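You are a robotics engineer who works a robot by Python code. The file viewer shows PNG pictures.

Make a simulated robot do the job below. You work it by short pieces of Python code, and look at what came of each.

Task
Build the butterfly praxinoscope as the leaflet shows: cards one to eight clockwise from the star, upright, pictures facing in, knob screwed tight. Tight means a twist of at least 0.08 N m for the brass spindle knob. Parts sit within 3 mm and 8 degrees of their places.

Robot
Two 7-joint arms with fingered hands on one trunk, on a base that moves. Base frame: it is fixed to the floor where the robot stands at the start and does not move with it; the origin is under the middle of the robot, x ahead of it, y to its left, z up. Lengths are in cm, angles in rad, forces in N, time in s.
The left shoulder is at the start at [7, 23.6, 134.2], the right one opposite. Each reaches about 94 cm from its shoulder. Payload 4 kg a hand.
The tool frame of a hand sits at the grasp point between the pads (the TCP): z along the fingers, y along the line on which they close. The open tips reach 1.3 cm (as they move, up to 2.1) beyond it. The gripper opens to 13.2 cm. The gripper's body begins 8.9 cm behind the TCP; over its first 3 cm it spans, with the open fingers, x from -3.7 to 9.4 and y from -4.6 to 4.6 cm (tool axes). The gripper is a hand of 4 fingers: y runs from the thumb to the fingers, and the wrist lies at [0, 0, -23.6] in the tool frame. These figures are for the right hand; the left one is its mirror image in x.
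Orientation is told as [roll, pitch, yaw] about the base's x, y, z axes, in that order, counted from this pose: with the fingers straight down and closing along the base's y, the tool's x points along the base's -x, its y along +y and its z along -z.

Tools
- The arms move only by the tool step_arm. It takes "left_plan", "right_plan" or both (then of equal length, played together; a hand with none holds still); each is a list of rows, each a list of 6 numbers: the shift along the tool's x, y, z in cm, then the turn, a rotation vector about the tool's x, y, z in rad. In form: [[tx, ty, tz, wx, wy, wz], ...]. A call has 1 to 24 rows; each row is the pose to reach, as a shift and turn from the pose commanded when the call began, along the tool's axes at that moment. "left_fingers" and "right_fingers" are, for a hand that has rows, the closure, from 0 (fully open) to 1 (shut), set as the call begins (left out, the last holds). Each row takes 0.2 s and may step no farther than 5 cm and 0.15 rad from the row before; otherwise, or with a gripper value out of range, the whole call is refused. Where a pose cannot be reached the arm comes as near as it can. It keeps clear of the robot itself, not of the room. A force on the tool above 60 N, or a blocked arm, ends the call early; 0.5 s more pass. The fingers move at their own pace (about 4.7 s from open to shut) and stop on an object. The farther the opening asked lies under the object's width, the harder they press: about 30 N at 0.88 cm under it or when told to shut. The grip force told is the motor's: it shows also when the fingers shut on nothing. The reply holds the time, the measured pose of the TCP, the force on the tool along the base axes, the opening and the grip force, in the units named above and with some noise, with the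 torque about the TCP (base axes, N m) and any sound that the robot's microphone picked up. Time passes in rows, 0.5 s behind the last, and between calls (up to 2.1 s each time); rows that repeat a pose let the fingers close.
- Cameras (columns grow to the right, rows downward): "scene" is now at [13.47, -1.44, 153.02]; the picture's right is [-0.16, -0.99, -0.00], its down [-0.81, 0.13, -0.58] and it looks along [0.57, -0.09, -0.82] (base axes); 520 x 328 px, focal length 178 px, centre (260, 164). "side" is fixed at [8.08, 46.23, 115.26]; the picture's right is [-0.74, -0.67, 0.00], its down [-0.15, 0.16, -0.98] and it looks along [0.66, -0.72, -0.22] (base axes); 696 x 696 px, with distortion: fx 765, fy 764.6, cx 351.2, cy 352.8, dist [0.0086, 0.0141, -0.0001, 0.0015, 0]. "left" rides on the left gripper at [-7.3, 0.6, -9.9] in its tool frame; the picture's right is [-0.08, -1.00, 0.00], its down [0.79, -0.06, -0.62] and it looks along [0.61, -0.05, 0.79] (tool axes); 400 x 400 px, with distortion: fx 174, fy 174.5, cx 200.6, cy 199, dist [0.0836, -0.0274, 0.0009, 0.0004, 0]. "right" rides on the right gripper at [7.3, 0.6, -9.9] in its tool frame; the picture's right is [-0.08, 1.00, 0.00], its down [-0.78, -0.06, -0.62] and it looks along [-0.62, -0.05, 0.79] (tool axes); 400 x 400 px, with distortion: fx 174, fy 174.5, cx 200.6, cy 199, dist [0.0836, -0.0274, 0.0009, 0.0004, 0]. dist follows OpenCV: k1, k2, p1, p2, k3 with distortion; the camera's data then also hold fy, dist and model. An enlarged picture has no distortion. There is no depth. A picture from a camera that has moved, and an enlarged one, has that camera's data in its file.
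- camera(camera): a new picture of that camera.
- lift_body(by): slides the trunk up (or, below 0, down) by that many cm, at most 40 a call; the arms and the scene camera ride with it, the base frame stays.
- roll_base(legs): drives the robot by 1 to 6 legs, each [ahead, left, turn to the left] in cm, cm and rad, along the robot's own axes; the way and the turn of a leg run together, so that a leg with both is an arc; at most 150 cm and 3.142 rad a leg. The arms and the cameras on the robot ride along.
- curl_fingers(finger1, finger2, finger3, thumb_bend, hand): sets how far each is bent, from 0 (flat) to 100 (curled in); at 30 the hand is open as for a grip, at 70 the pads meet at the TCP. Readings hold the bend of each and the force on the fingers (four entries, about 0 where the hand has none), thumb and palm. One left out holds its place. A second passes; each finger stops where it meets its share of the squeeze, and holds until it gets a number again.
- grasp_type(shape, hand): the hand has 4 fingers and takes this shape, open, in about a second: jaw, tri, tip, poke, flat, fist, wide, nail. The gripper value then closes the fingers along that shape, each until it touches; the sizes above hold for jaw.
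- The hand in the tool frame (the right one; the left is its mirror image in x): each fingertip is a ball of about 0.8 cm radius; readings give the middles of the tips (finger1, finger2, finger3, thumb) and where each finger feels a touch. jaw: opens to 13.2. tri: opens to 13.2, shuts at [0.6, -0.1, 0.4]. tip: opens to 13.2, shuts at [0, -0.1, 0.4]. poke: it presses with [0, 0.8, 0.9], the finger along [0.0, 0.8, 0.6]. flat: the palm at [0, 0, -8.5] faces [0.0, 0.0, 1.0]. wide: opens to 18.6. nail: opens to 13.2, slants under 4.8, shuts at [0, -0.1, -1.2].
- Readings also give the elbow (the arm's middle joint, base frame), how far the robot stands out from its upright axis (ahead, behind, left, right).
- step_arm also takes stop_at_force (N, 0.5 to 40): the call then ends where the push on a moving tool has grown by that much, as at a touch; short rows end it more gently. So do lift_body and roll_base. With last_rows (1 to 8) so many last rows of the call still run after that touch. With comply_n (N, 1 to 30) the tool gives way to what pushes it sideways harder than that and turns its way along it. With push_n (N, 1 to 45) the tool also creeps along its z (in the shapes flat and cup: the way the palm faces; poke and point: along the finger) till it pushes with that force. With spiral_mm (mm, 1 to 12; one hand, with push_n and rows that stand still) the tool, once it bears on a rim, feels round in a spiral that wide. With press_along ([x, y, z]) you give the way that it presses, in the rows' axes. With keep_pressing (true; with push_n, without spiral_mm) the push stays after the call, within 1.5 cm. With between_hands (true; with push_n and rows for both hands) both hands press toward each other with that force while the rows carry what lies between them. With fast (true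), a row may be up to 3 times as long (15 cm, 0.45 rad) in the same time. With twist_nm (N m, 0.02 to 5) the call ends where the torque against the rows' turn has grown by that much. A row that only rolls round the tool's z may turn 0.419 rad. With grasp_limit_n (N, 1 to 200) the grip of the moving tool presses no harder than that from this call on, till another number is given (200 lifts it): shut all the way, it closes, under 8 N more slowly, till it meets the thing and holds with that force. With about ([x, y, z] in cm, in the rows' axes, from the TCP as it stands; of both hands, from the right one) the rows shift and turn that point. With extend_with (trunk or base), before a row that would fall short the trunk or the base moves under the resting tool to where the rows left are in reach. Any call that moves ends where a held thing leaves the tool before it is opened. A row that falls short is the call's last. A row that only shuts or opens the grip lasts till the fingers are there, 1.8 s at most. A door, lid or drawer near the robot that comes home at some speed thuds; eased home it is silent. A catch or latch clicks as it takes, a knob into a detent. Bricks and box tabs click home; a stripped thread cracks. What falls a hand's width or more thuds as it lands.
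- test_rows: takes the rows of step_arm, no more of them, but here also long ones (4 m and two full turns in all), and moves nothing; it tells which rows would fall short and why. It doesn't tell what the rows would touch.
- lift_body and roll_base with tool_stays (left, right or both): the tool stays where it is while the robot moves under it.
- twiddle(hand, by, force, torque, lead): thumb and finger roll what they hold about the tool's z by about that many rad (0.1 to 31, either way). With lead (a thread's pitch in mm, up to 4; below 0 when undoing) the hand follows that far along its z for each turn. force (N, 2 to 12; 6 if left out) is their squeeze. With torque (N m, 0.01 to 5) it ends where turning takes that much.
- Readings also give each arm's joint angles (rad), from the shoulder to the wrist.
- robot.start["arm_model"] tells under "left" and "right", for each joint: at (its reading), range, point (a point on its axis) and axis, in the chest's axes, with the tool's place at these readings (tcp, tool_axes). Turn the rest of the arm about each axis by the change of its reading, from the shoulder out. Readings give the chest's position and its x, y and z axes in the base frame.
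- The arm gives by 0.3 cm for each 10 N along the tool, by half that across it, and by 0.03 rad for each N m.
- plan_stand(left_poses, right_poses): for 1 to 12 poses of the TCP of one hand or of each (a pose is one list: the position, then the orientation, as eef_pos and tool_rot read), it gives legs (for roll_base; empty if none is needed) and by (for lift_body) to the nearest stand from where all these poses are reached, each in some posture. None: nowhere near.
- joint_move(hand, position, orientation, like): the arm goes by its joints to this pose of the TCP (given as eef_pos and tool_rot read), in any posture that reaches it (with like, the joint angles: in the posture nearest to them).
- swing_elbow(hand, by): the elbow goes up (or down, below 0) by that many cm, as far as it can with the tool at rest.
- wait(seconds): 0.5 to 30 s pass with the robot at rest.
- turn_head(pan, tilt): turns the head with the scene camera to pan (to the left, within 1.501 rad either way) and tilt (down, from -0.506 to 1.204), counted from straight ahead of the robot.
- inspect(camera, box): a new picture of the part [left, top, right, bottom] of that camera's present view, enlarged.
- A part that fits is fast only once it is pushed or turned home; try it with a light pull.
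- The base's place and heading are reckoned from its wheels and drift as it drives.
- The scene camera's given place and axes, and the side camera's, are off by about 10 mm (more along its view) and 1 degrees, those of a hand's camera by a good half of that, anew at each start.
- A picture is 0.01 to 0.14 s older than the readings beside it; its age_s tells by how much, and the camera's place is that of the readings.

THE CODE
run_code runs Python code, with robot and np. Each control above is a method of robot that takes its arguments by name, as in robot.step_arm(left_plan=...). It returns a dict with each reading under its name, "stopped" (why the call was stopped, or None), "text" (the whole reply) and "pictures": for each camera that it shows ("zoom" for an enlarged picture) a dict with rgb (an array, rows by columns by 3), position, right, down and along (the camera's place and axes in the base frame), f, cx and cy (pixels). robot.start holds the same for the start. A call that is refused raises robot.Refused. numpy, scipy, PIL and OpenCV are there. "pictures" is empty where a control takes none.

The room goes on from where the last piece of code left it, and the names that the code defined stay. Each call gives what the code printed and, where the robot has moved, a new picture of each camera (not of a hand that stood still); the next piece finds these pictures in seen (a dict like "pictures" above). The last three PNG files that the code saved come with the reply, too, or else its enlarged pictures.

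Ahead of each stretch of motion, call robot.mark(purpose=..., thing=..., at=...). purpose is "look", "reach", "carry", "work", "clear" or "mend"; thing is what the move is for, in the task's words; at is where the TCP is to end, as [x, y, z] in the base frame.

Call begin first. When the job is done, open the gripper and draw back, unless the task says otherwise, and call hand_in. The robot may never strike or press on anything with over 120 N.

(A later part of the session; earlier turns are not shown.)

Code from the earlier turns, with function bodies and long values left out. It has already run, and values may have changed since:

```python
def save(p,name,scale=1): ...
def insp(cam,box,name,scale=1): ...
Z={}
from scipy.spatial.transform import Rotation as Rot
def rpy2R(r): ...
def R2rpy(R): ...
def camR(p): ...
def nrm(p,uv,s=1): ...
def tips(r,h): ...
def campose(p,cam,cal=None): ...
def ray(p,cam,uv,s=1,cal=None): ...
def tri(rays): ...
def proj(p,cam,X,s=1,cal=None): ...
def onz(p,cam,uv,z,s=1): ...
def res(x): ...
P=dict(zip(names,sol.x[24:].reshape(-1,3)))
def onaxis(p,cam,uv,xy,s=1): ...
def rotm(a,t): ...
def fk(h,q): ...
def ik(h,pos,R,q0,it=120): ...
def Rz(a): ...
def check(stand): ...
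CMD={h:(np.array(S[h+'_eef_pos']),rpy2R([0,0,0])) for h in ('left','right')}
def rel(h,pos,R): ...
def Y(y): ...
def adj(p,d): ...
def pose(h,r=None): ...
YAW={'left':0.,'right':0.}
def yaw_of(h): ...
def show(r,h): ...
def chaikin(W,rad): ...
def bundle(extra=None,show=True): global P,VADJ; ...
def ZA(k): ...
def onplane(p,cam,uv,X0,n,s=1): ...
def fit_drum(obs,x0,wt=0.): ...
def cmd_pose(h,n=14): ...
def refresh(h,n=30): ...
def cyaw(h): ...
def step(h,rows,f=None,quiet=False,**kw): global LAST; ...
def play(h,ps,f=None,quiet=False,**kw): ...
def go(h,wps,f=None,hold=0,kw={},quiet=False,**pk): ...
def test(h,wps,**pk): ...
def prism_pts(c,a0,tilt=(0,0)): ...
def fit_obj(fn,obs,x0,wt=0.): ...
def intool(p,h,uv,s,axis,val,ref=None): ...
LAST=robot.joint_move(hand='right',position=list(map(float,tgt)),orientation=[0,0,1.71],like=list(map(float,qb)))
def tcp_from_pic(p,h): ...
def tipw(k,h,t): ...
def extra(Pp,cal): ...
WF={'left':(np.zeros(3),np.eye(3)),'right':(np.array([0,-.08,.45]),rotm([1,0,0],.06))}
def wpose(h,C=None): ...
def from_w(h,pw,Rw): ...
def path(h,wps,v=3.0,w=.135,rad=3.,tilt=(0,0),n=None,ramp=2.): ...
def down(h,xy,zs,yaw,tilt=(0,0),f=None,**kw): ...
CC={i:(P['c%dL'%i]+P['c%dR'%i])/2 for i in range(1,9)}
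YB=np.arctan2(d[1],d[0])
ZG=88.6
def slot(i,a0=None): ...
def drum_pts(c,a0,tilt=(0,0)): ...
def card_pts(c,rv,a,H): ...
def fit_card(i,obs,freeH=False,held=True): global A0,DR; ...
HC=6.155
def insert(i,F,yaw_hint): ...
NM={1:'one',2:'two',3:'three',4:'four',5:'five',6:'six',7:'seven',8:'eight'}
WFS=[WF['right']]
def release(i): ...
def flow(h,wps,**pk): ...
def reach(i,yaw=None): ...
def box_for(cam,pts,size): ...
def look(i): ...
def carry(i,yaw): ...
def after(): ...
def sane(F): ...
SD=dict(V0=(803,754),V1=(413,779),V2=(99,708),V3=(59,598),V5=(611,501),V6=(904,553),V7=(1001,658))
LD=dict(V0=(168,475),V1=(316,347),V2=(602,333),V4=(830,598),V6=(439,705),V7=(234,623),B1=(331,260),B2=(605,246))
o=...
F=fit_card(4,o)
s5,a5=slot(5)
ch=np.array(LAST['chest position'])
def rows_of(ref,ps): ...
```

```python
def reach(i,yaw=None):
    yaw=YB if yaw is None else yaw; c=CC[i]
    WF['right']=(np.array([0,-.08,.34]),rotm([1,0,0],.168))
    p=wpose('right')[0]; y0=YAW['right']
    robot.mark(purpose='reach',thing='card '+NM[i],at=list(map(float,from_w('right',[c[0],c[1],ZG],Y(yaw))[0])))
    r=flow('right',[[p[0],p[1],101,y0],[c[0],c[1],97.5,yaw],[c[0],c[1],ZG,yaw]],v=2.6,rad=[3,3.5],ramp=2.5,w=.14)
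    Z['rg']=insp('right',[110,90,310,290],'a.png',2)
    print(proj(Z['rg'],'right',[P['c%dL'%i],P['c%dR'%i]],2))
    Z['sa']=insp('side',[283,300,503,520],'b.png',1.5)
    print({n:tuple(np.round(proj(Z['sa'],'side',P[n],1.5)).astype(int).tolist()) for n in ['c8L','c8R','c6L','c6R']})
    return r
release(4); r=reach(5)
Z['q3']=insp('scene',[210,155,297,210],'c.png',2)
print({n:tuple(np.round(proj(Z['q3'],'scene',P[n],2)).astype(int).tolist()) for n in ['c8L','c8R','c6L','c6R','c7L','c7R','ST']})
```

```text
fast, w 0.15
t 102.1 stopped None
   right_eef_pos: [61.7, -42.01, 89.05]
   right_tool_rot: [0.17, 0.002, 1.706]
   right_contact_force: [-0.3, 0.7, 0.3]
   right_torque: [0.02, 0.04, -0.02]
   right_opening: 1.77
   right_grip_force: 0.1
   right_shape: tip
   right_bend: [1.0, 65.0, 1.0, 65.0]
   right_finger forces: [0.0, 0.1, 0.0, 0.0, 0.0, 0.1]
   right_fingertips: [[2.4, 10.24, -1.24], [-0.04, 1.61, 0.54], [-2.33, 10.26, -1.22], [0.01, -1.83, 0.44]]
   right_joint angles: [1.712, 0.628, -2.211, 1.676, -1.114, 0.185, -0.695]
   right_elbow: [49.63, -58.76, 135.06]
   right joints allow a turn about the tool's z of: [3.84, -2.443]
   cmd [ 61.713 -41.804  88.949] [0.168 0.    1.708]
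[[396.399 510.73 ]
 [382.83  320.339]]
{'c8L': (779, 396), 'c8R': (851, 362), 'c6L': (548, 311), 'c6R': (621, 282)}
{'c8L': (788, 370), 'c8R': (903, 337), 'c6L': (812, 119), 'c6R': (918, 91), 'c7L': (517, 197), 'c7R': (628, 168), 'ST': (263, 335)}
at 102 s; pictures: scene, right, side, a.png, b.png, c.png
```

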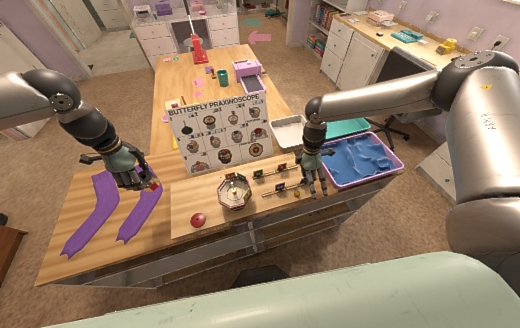

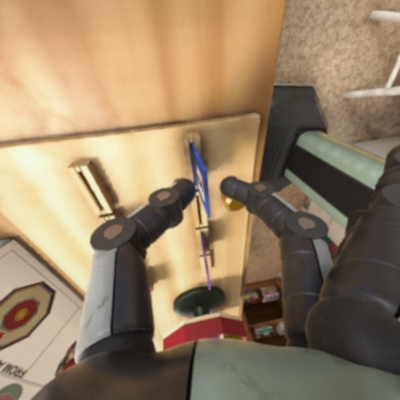

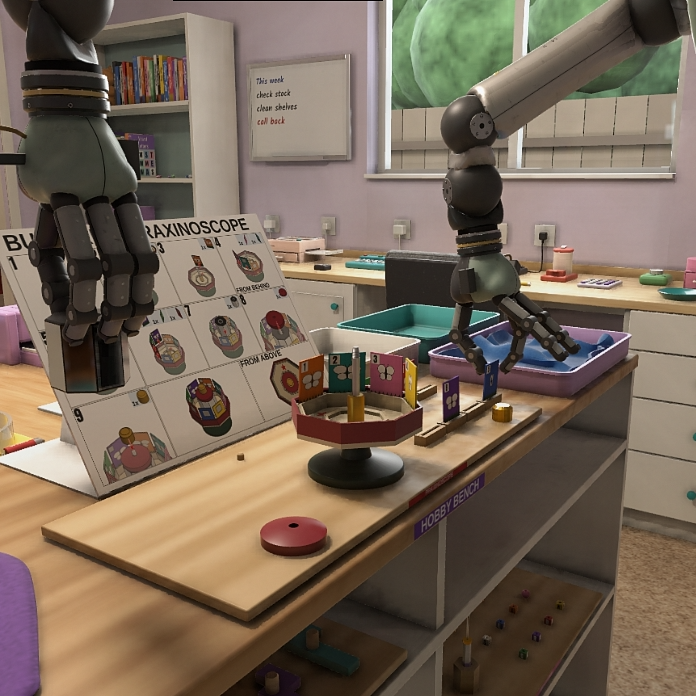

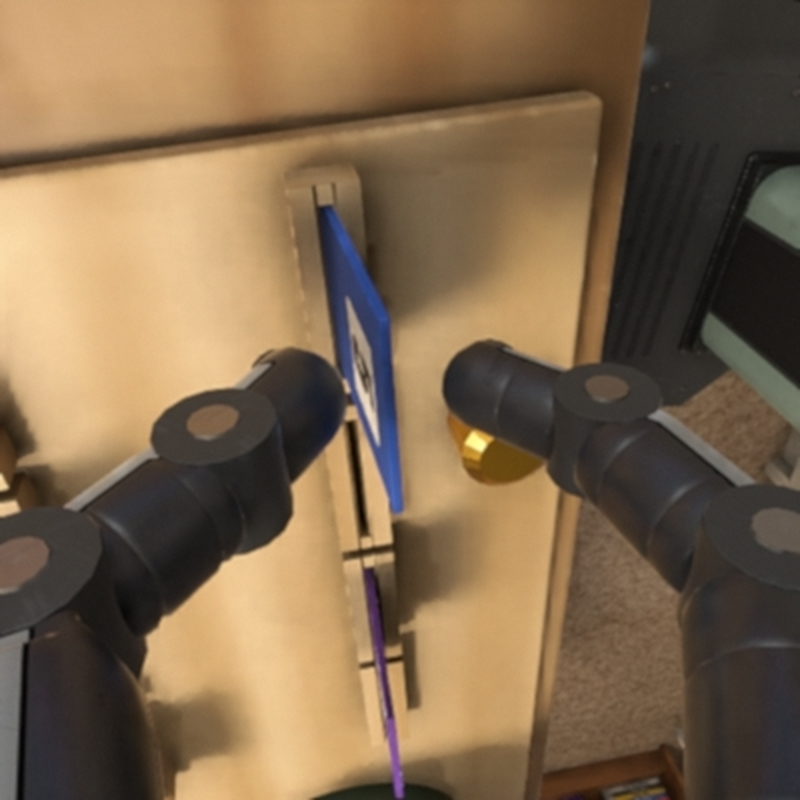

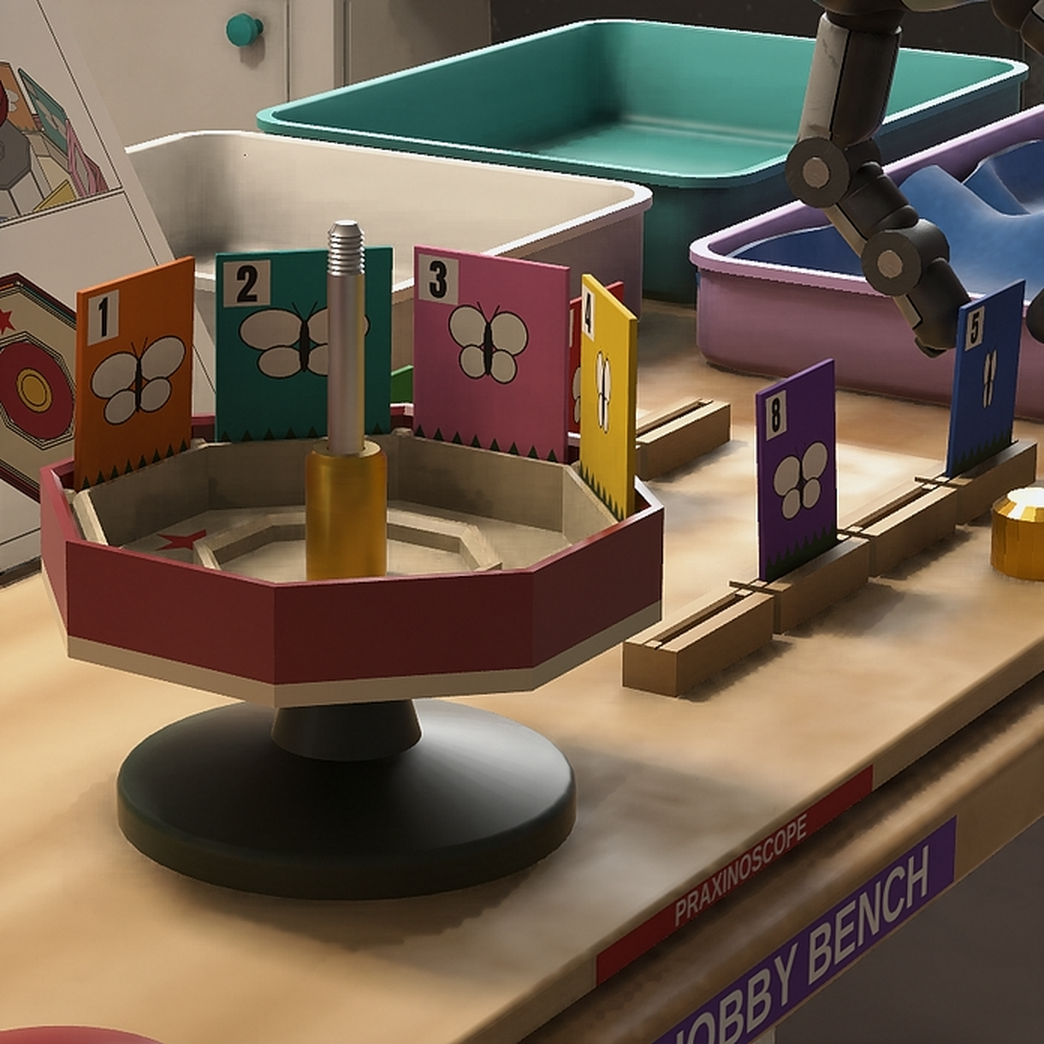

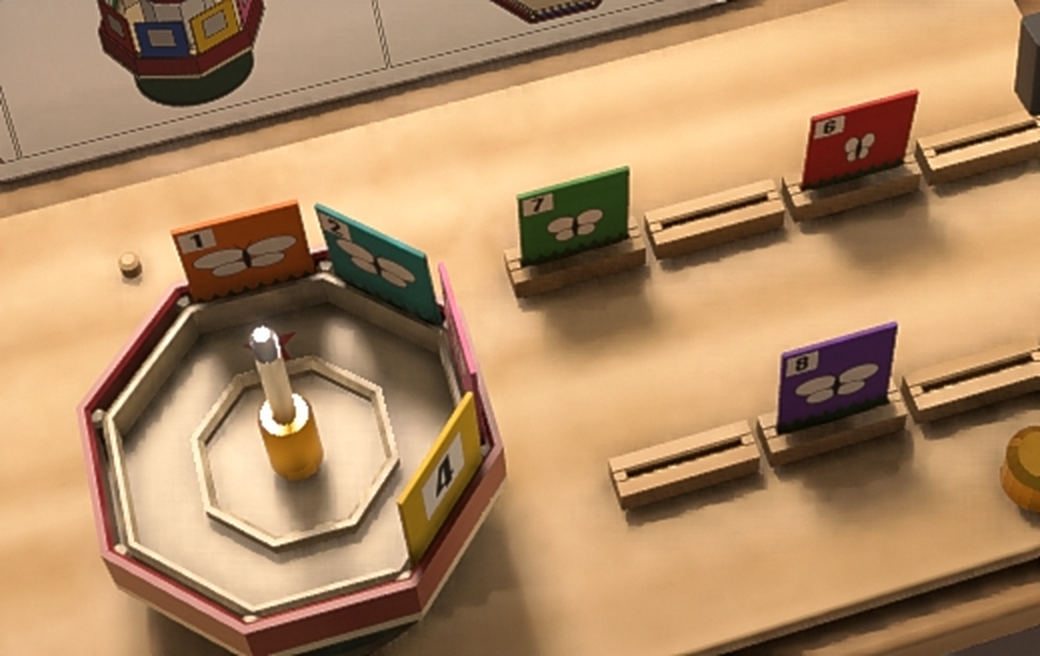

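```python
c=wpose('right')[0]; s,a=slot(5); y=a+np.pi/2+2*np.pi
ps=path('right',[[c[0],c[1],99.5,YAW['right']],[s[0],s[1],103,y],[s[0],s[1],94,y]],v=2.6,rad=[4,3],ramp=2.5,n=24)
t=robot.test_rows(right_plan=[list(map(float,x)) for x in rows_of(CMD['right'],ps)])['text']; print(t)
if t.startswith('every row'): r=carry(5,4.84)
```

```text
every row is in reach
right fingertips at the last pose, as now bent (base frame): [[63.6, -9.2, 97.3], [55.7, -12.6, 94.2], [64.2, -13.8, 97.3], [52.4, -13.0, 93.7]]
[0.1, 4.2, 0.0, 0.0, 4.4, 0.1] [[2.29, 10.16, -1.11], [0.07, 0.81, 0.49], [-2.3, 10.18, -1.12], [-0.03, -0.76, 0.46]] [None, [-0.04, 0.2, 0.27], None, [-0.03, -0.07, 0.56]]
fast, w 0.20000000000000004
t 108.5 stopped None
   right_eef_pos: [54.0, -12.72, 97.14]
   right_tool_rot: [0.167, 0.0, -1.443]
   right_contact_force: [0.3, -0.5, 0.5]
   right_torque: [-0.02, -0.04, 0.0]
   right_opening: 0.0
   right_grip_force: 9.9
   right_shape: tip
   right_bend: [26.0, 70.0, 26.0, 70.0]
   right_finger forces: [0.1, 8.8, 0.0, 0.0, 8.9, 0.0]
   right_fingertips: [[2.32, 7.72, 0.23], [-0.02, 0.67, 0.5], [-2.26, 7.83, 0.39], [-0.08, -0.74, 0.32]]
   right_touch: [-, [-0.03, 0.11, 0.43], -, [0.0, 0.01, 0.48]]
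   right_joint angles: [1.988, -0.054, -2.124, 2.012, -0.935, -0.01, -2.841]
   right_elbow: [52.41, -35.82, 145.47]
   right joints allow a turn about the tool's z of: [5.934, -0.175]
   cmd [ 54.036 -12.773  97.049] [ 0.168  0.    -1.442]
rh {'TL': (346, 818), 'TR': (328, 548), 'BL': (278, 590), 'BR': (255, 366), 'V0': (212, 321), 'V1': (447, 2), 'V2': (814, -40), 'V3': (973, 217), 'V4': (882, 507), 'V5': (673, 687), 'V6': (439, 727), 'V7': (248, 607)}
sh {'TL': (952, 205), 'TR': (798, 260), 'BL': (944, 622), 'BR': (792, 695), 'V0': (803, 754), 'V1': (414, 778), 'V2': (100, 708), 'V3': (60, 599), 'V4': (276, 518), 'V5': (611, 500), 'V6': (904, 554), 'V7': (999, 657)}
lh {'TL': (187, 935), 'TR': (126, 830), 'BL': (250, 633), 'BR': (201, 520), 'V0': (172, 478), 'V1': (319, 348), 'V2': (604, 333), 'V3': (821, 446), 'V4': (835, 597), 'V5': (676, 697), 'V6': (442, 707), 'V7': (237, 624)}
at 109 s; pictures: scene, right, side, a.png, b.png, c.png
```

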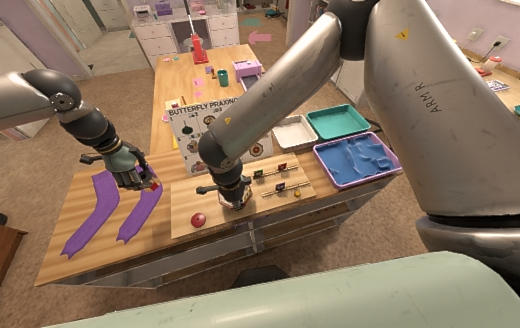

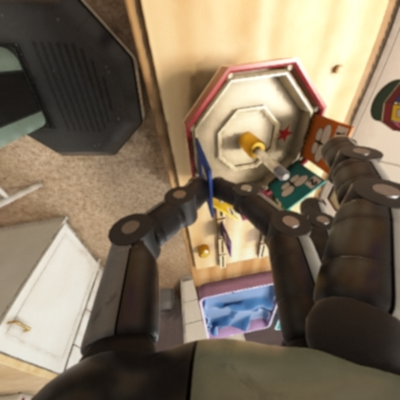

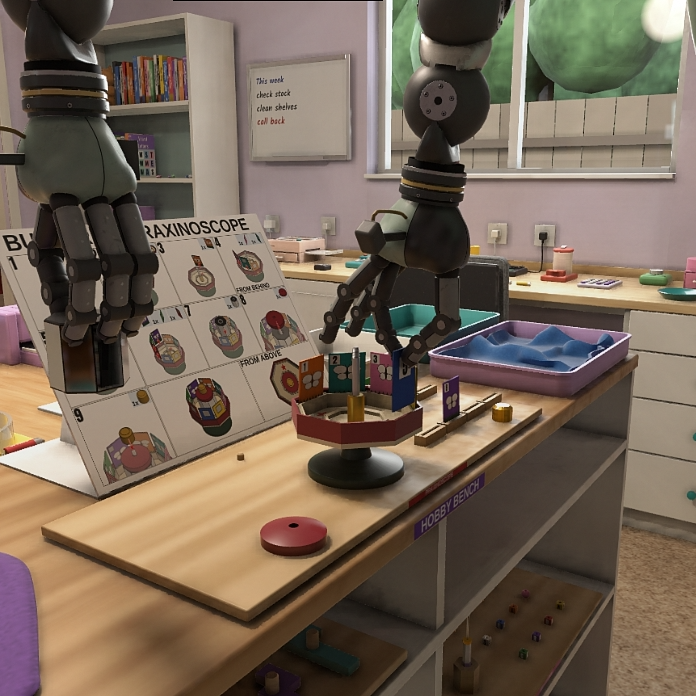

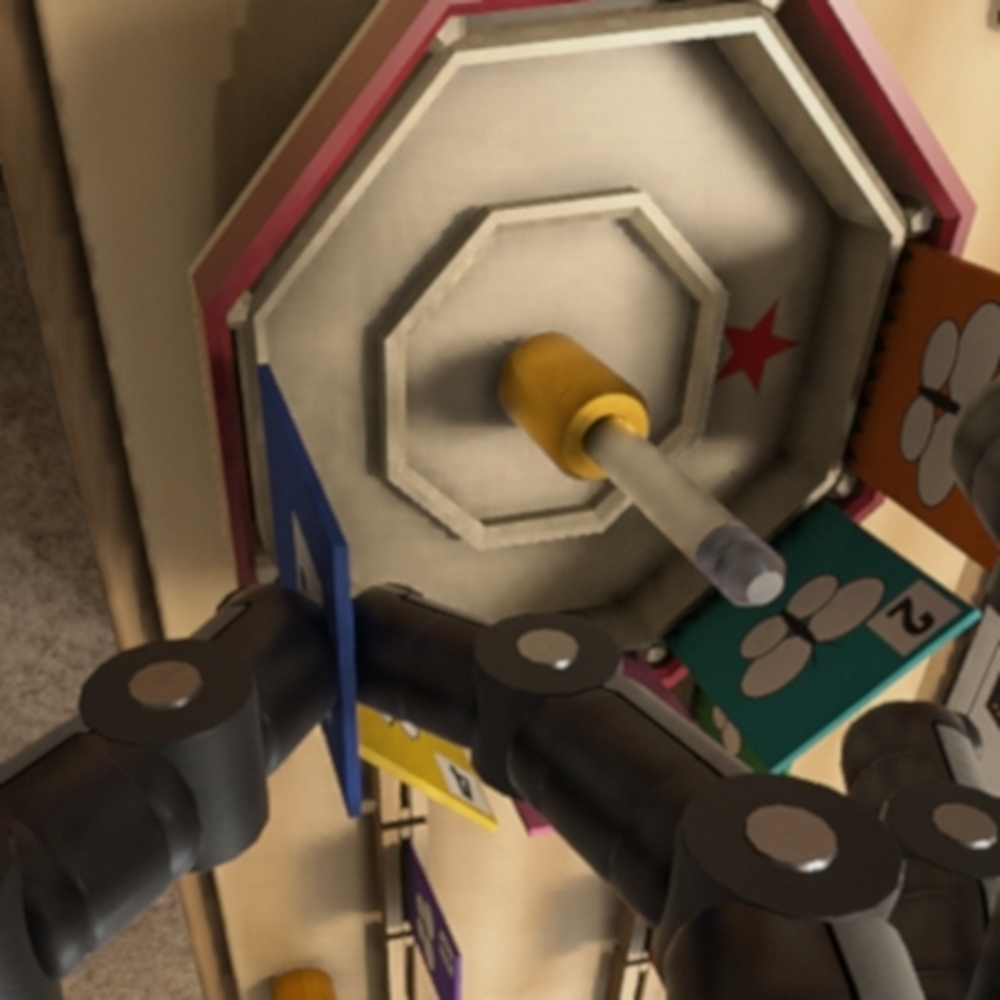

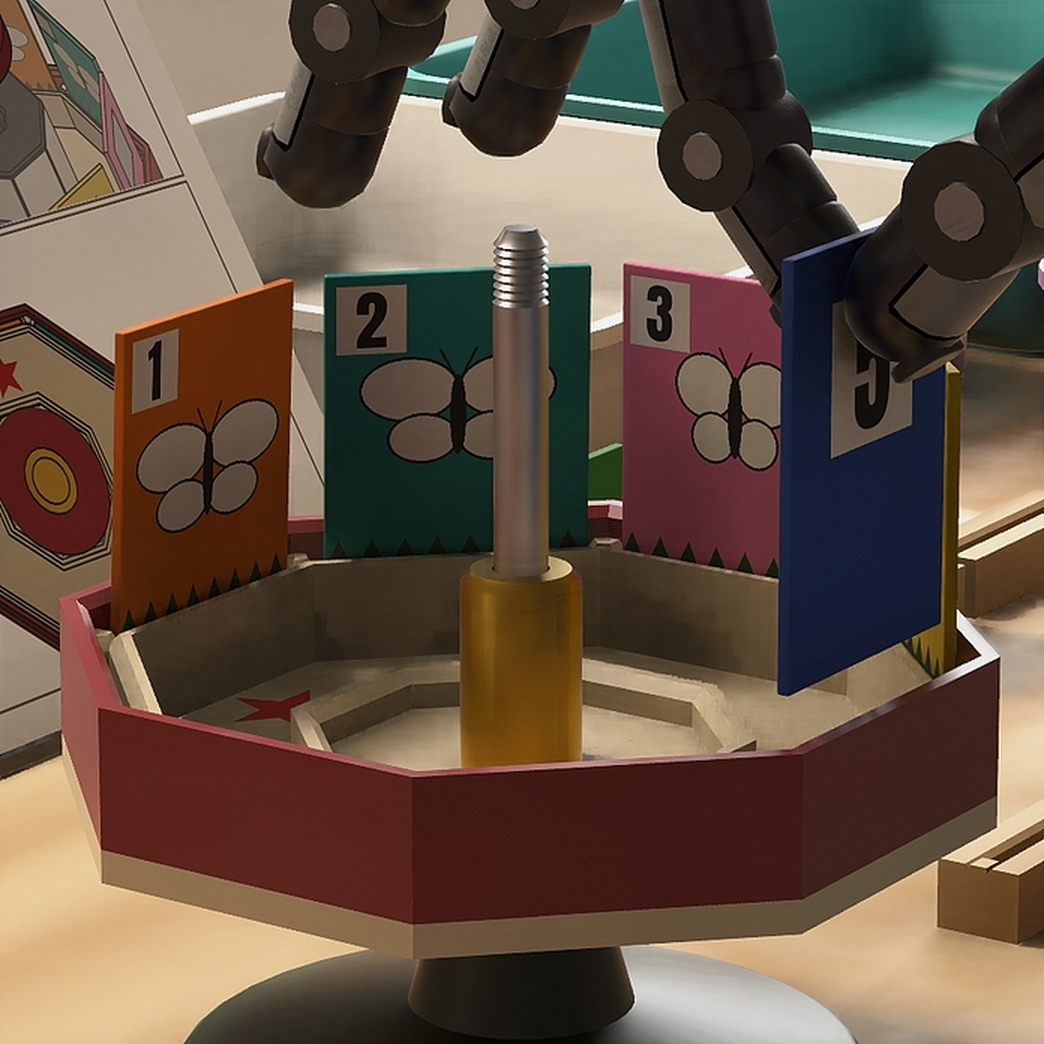

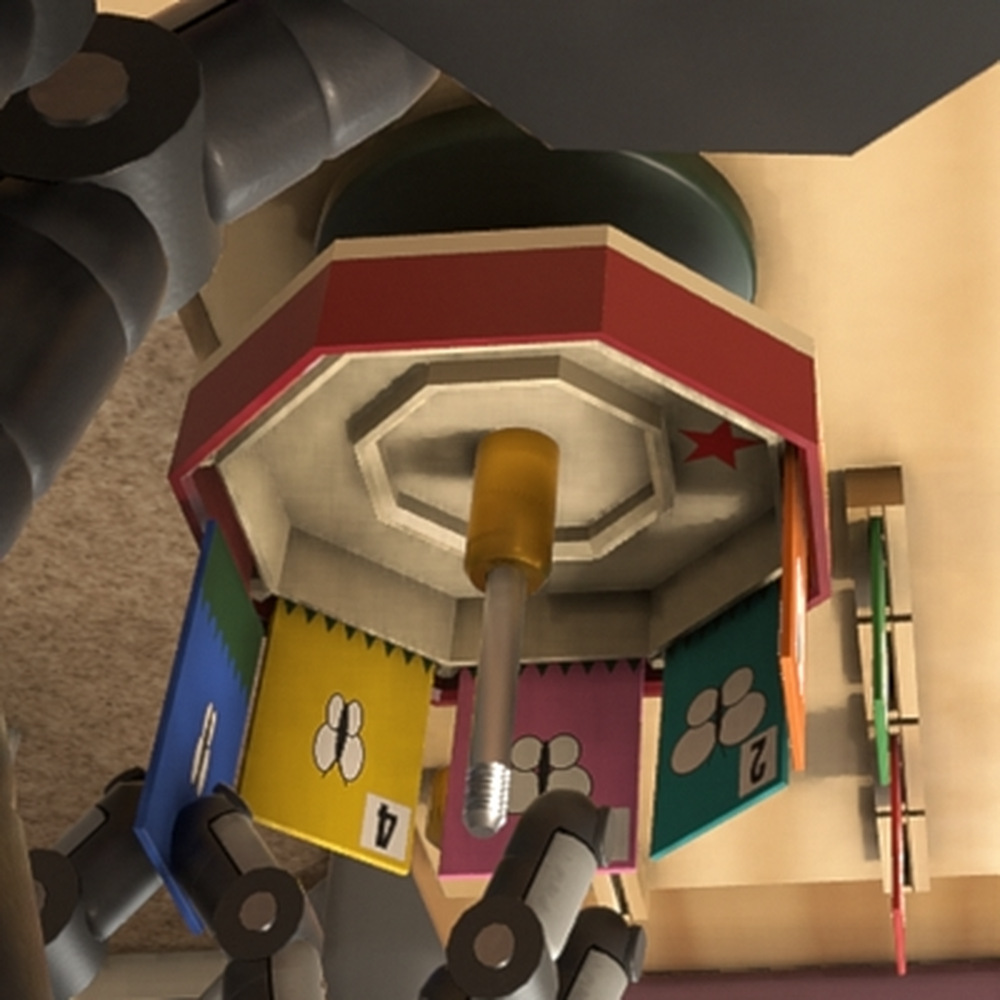

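```python
o=[(Z['rh'],'right',2.5,dict(TR=(339,546),TL=(353,815),BR=(264,365),V0=(202,319),V3=(976,205),I0=(267,324),I1=(457,66),I2=(752,34),Q0=(385,339),Q7=(387,477),Q6=(480,549),Q1=(490,208),Q2=(642,189),Q3=(728,290),ST=(765,587))),
(Z['sh'],'side',1.5,dict(V0=(802,754),V1=(412,779),V2=(99,708),V3=(59,598),V5=(611,501),V7=(1001,658),TR=(788,259),BR=(783,694),BLb=(941,621))),
(Z['lh'],'left',2.5,dict(V0=(168,475),V1=(316,347),V2=(602,333),V4=(830,598),B1=(331,260),B2=(605,246),BR=(211,522),BLf=(264,630),TR=(139,829),TL=(197,931)))]
F=fit_card(5,o)
if sane(F):
    r=insert(5,F,4.84); WFS.append(F['wf']); after()
```

```text
residual right V0 [ 0.102 -6.613]
  residual right Q1 [1.538 4.089]
drum [ 59.881 -11.963  88.149   0.128   0.001  -0.002] H 6.15
bottom - slot (out, along, z): [-0.245  0.133  2.607] sd [0.028 0.032 0.021]
turn (in-plane, lean, yaw): [-0.     0.003 -0.005] sd [0.003 0.003 0.005]
in hand [-0.078  0.096  0.414] [ 0.165 -0.     0.006]
t 111.0 stopped None
   right_eef_pos: [53.72, -12.65, 94.42]
   right_tool_rot: [0.166, 0.001, -1.437]
   right_contact_force: [-0.3, -0.7, 1.5]
   right_torque: [0.0, -0.02, -0.02]
   right_opening: 0.0
   right_grip_force: 10.1
   right_shape: tip
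   right_bend: [26.0, 70.0, 26.0, 70.0]
   right_finger forces: [0.0, 9.0, 0.0, 0.0, 9.3, 0.0]
   right_fingertips: [[2.32, 7.72, 0.23], [-0.02, 0.67, 0.5], [-2.26, 7.83, 0.39], [-0.08, -0.74, 0.32]]
   right_touch: [-, [-0.07, 0.19, 0.39], -, [0.01, 0.01, 0.43]]
   right_joint angles: [1.943, -0.086, -2.175, 1.988, -0.901, -0.056, -2.852]
   right_elbow: [52.85, -34.76, 143.73]
   right joints allow a turn about the tool's z of: [5.934, -0.175]
   cmd [ 53.795 -12.671  94.407] [ 0.165 -0.    -1.437]
at 111 s; pictures: scene, right, side, a.png, b.png
```

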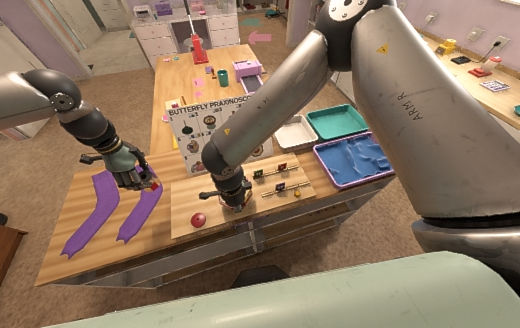

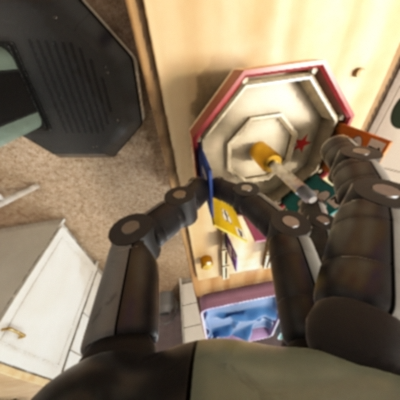

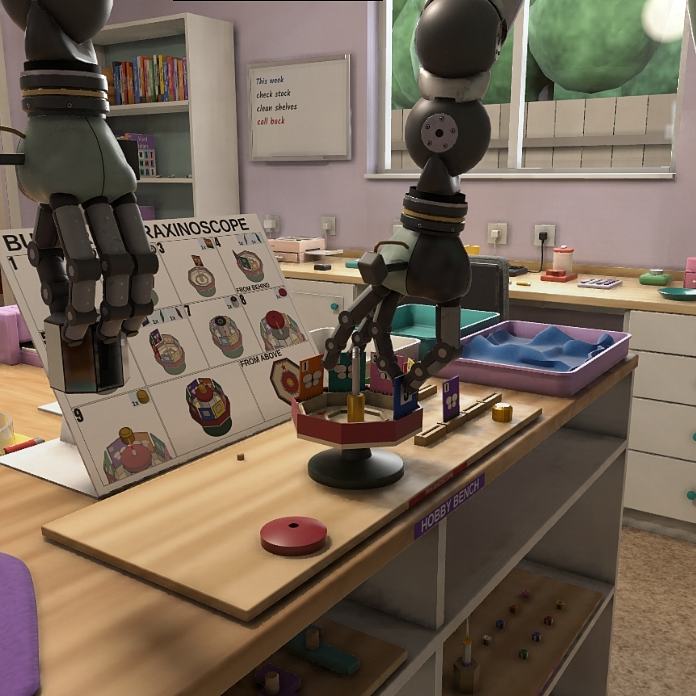

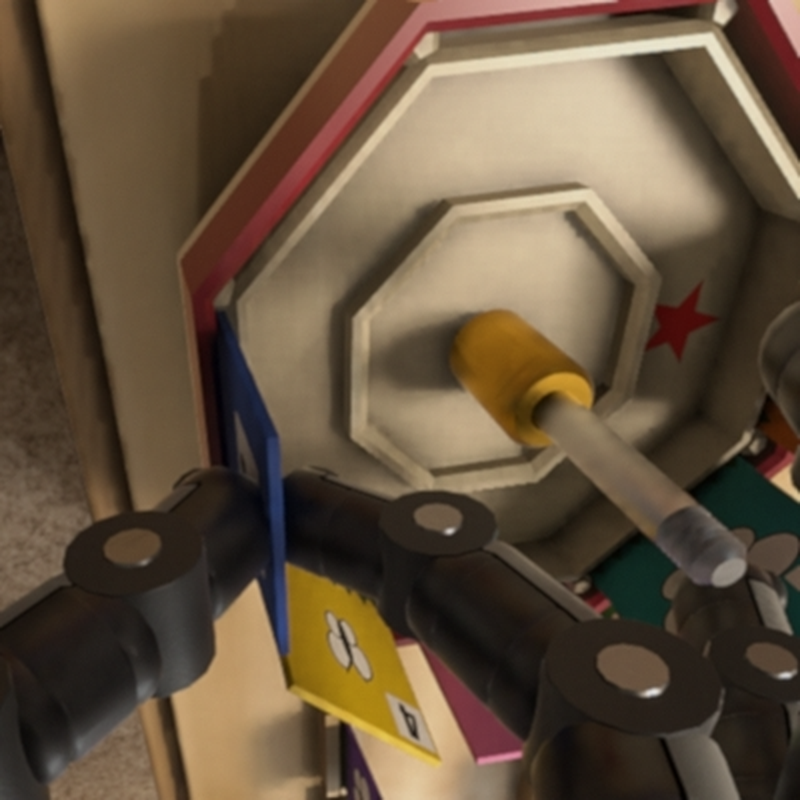

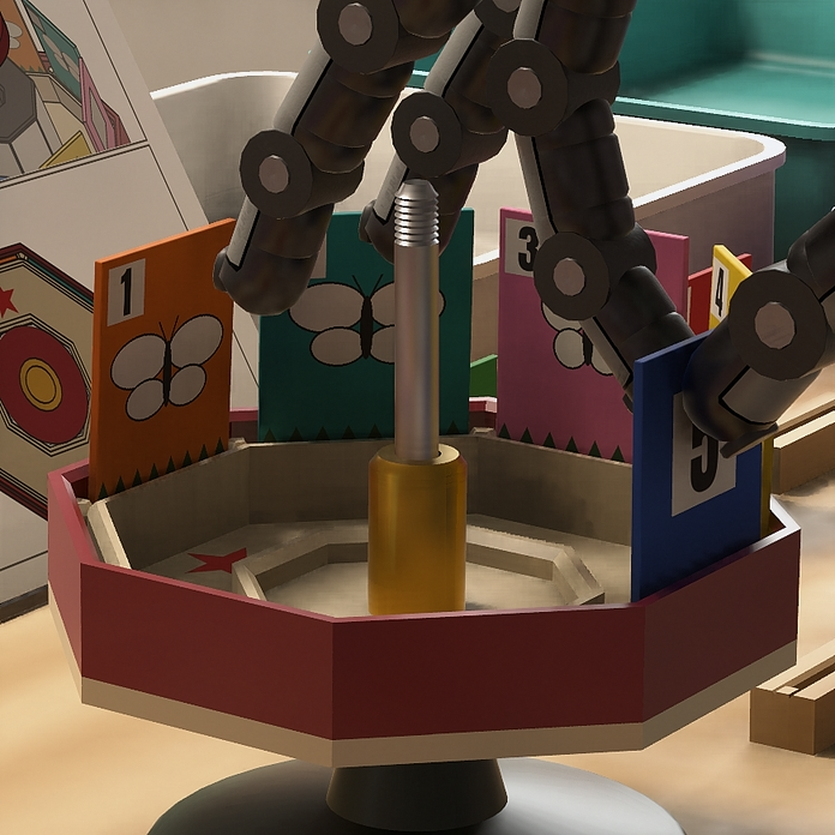

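```python
release(5); r=reach(6)
```

```text
fast, w 0.19000000000000003
t 117.8 stopped None
   right_eef_pos: [70.22, -33.79, 88.89]
   right_tool_rot: [0.169, 0.004, 1.71]
   right_contact_force: [-0.8, 0.3, 0.3]
   right_torque: [0.02, 0.02, 0.03]
   right_opening: 1.79
   right_grip_force: 0.1
   right_shape: tip
   right_bend: [1.0, 65.0, 1.0, 65.0]
   right_finger forces: [0.0, 0.0, 0.1, 0.0, 0.0, 0.1]
   right_fingertips: [[2.32, 10.25, -1.22], [0.03, 1.79, 0.52], [-2.37, 10.22, -1.19], [-0.02, -1.89, 0.36]]
   right_joint angles: [1.621, 0.309, -2.142, 1.236, -1.175, 0.337, -0.771]
   right_elbow: [53.79, -48.32, 132.97]
   right joints allow a turn about the tool's z of: [3.84, -2.443]
   cmd [ 70.177 -33.769  88.949] [0.168 0.    1.708]
[[405.098 509.315]
 [391.25  313.214]]
{'c8L': (779, 396), 'c8R': (851, 362), 'c6L': (548, 311), 'c6R': (621, 282)}
at 118 s; pictures: scene, right, side, a.png, b.png
```

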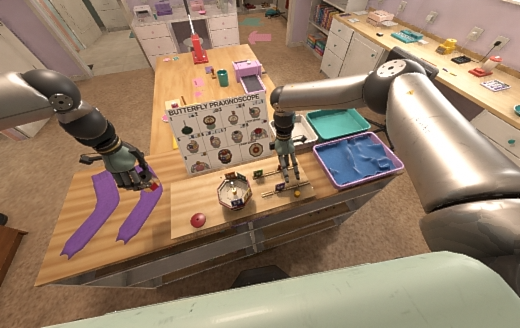

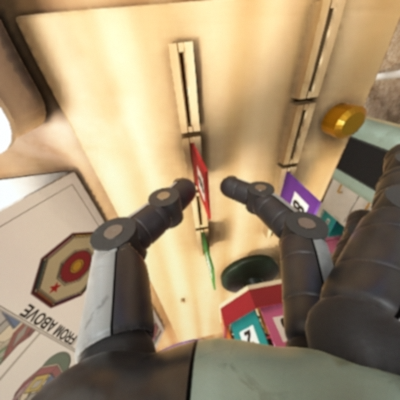

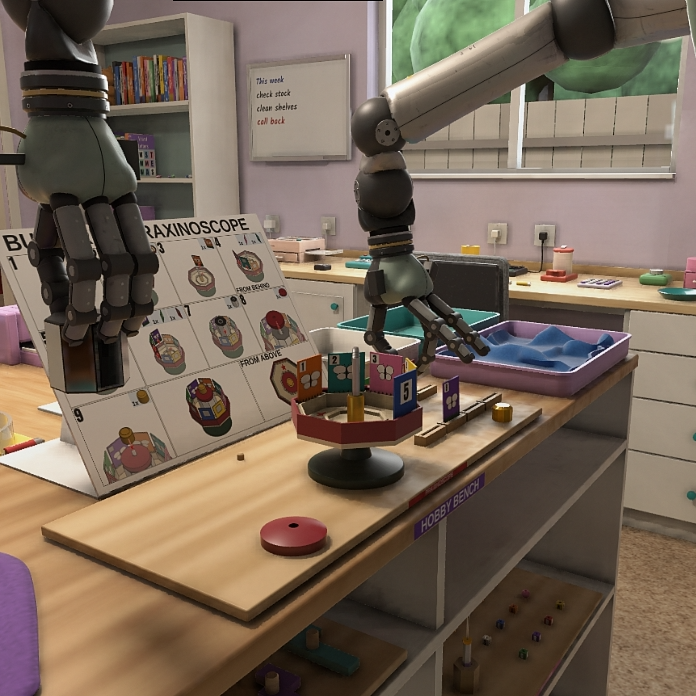

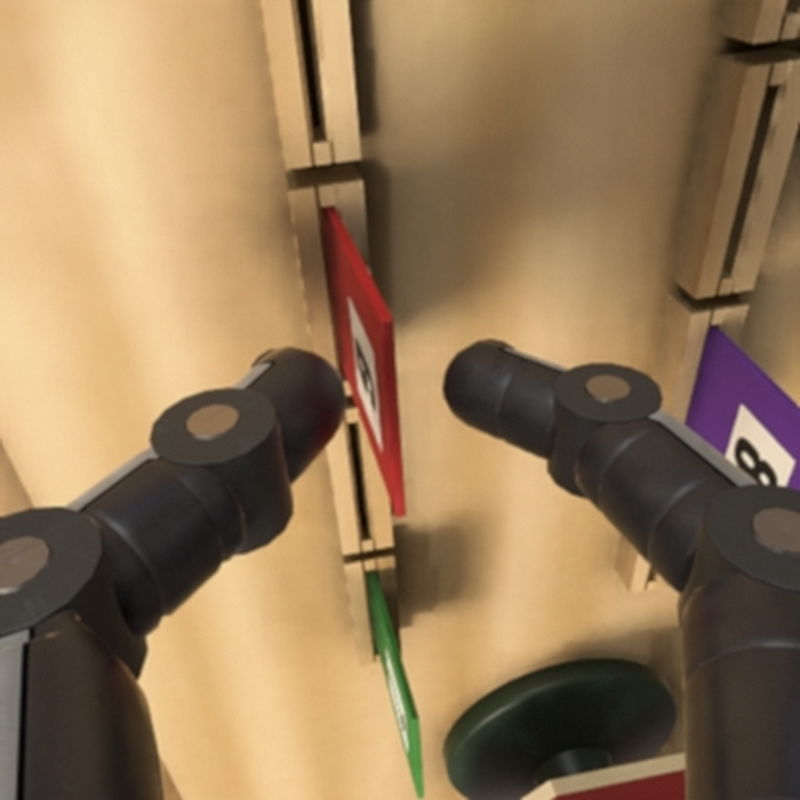

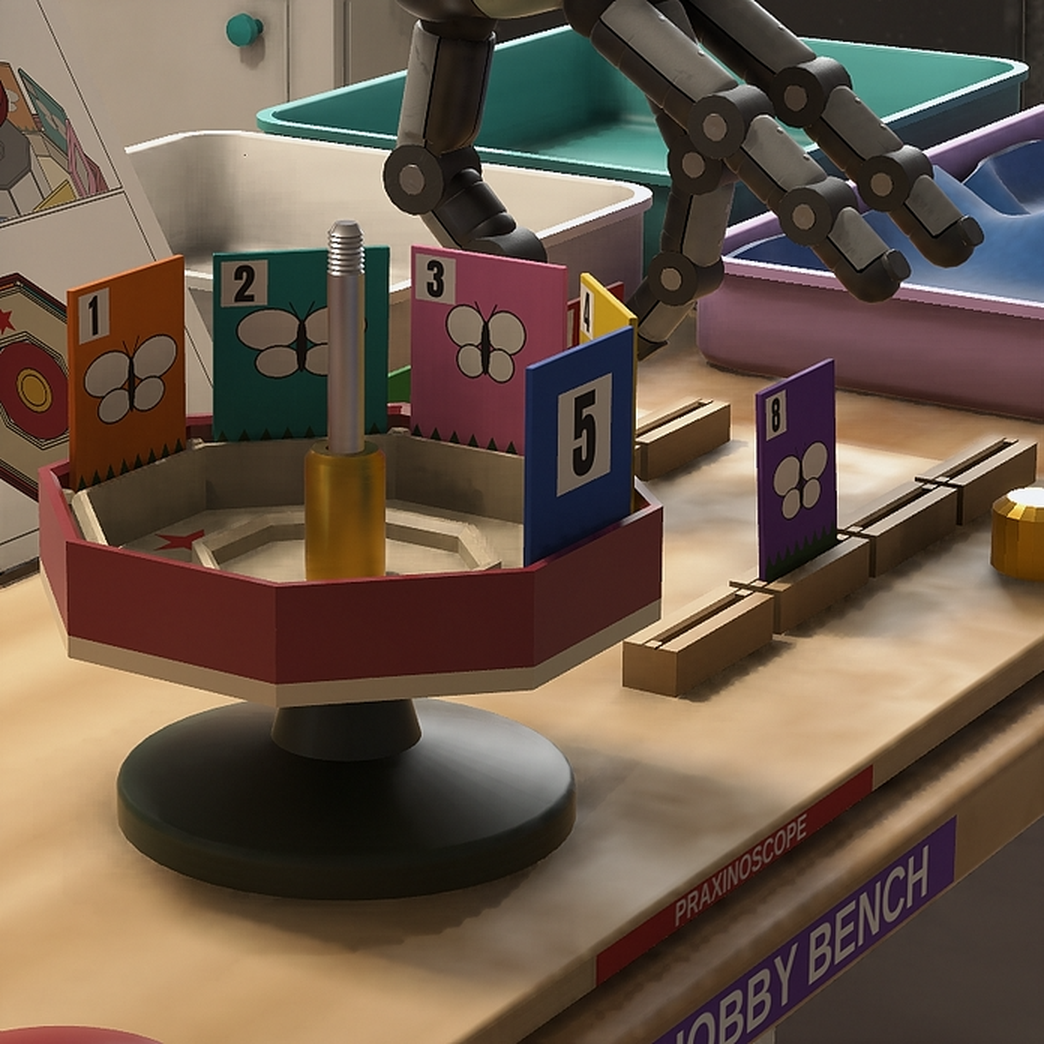

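```python
def carry(i,yaw,z0=102.5,z1=104.2):
    c=wpose('right')[0]; s,a=slot(i); y=a+np.pi/2; y+=2*np.pi*round((yaw-y)/(2*np.pi))
    ps=path('right',[[c[0],c[1],z0,YAW['right']],[s[0],s[1],z1,y],[s[0],s[1],94,y]],v=2.6,rad=[4,3],ramp=2.5,n=24)
    t=robot.test_rows(right_plan=[list(map(float,x)) for x in rows_of(CMD['right'],ps)])['text']; print(t.split('\n')[0])
    q0=np.array(LAST['right_joint angles']); q0[6]-=y-YAW['right']; print(ik('right',ps[-1][0]-np.array(LAST['chest position']),ps[-1][1],q0,200))
    assert t.startswith('every row')
    r=step('right',[np.zeros(6)],f=1.0,grasp_limit_n=10,quiet=True); print(r['right_finger forces'],r['right_fingertips'],r.get('right_touch'))
    robot.mark(purpose='carry',thing='card '+NM[i],at=list(map(float,from_w('right',[s[0],s[1],94.05],Y(y))[0])))
    r=flow('right',[[c[0],c[1],z0,YAW['right']],[s[0],s[1],z1,y],[s[0],s[1],96.7,y]],v=2.8,rad=[4,3],ramp=2.5,w=.14)
    look(i); return r
def insert(i,F,yaw_hint):
    WF['right']=F['wf']; y=F['a']+np.pi/2; y+=2*np.pi*round((yaw_hint-y)/(2*np.pi))
    z0=wpose('right')[0][2]; zf=F['floor']+HC-.85; xy=F['slot'][:2]
    z1=max(zf+2.45,z0-.25)
    ps=path('right',[[xy[0],xy[1],z1,y]],n=2)
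    ps+=[from_w('right',[xy[0],xy[1],zf+dz],Y(y))+(y,) for dz in (2.25,1.95,1.6,1.2,.8,.45,.2,.05)]
    return play('right',ps,stop_at_force=3.5)
ch=np.array(LAST['chest position'])
for i,y in ((6,4.05),(7,3.27),(8,2.48)):
    s,a=slot(i); q0=np.array(LAST['right_joint angles']); q0[6]-=y-1.71; p_,R_=from_w('right',[s[0],s[1],94],Y(y)); print(i,ik('right',p_-ch,R_,q0,200))
r=carry(6,4.05)
```

```text
6 (array([ 1.814, -0.221, -2.061,  1.69 , -1.144,  0.083, -2.166]), np.float64(1.0835156930772052e-14), np.float64(0.18054689070090957))
7 (array([ 1.766, -0.333, -2.097,  1.327, -1.208,  0.314, -1.627]), np.float64(1.8899139334286912e-14), np.float64(0.06809405430998094))
8 (array([ 1.73 , -0.34 , -2.18 ,  1.071, -1.198,  0.525, -1.071]), np.float64(6.402096368098357e-14), np.float64(0.06179435361880009))
every row is in reach
(array([ 1.814, -0.22 , -2.061,  1.691, -1.143,  0.082, -2.171]), np.float64(1.7907338945092677e-14), np.float64(0.18103567879762253))
[0.1, 4.5, 0.0, 0.1, 4.8, 0.0] [[2.33, 10.08, -1.13], [-0.03, 0.67, 0.52], [-2.28, 10.13, -1.15], [-0.05, -0.88, 0.31]] [None, [0.02, 0.16, 0.35], None, [0.02, -0.08, 0.48]]
fast, w 0.16
t 124.4 stopped None
   right_eef_pos: [55.36, -8.31, 96.98]
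   right_tool_rot: [0.172, -0.001, -2.232]
   right_contact_force: [0.3, 0.9, 0.2]
   right_torque: [-0.01, 0.04, -0.01]
   right_opening: 0.03
   right_grip_force: 10.1
   right_shape: tip
   right_bend: [26.0, 71.0, 27.0, 71.0]
   right_finger forces: [0.0, 7.7, 0.0, 0.0, 7.8, 0.1]
   right_fingertips: [[2.28, 7.8, 0.27], [-0.03, 0.66, 0.44], [-2.26, 7.7, 0.32], [-0.03, -0.75, 0.4]]
   right_touch: [-, [-0.01, 0.18, 0.27], -, [0.06, -0.02, 0.41]]
   right_joint angles: [1.958, -0.251, -2.096, 1.745, -1.051, 0.18, -2.096]
   right_elbow: [51.12, -29.39, 144.09]
   right joints allow a turn about the tool's z of: [5.236, -0.873]
   cmd [55.224 -8.385 97.049] [ 0.168  0.    -2.228]
rh {'TL': (358, 818), 'TR': (341, 541), 'BL': (284, 587), 'BR': (260, 358), 'V0': (250, 604), 'V1': (211, 312), 'V2': (452, -18), 'V3': (827, -62), 'V4': (987, 202), 'V5': (893, 499), 'V6': (681, 684), 'V7': (443, 725)}
sh {'TL': (755, 267), 'TR': (449, 280), 'BL': (750, 704), 'BR': (451, 721), 'V0': (804, 755), 'V1': (414, 778), 'V2': (100, 708), 'V3': (60, 599), 'V4': (276, 518), 'V5': (612, 501), 'V6': (905, 555), 'V7': (999, 658)}
lh {'TL': (132, 812), 'TR': (259, 717), 'BL': (206, 501), 'BR': (321, 402), 'V0': (170, 478), 'V1': (316, 348), 'V2': (602, 333), 'V3': (819, 446), 'V4': (833, 596), 'V5': (674, 696), 'V6': (439, 706), 'V7': (235, 623)}
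at 124 s; pictures: scene, right, side, a.png, b.png, c.png
```

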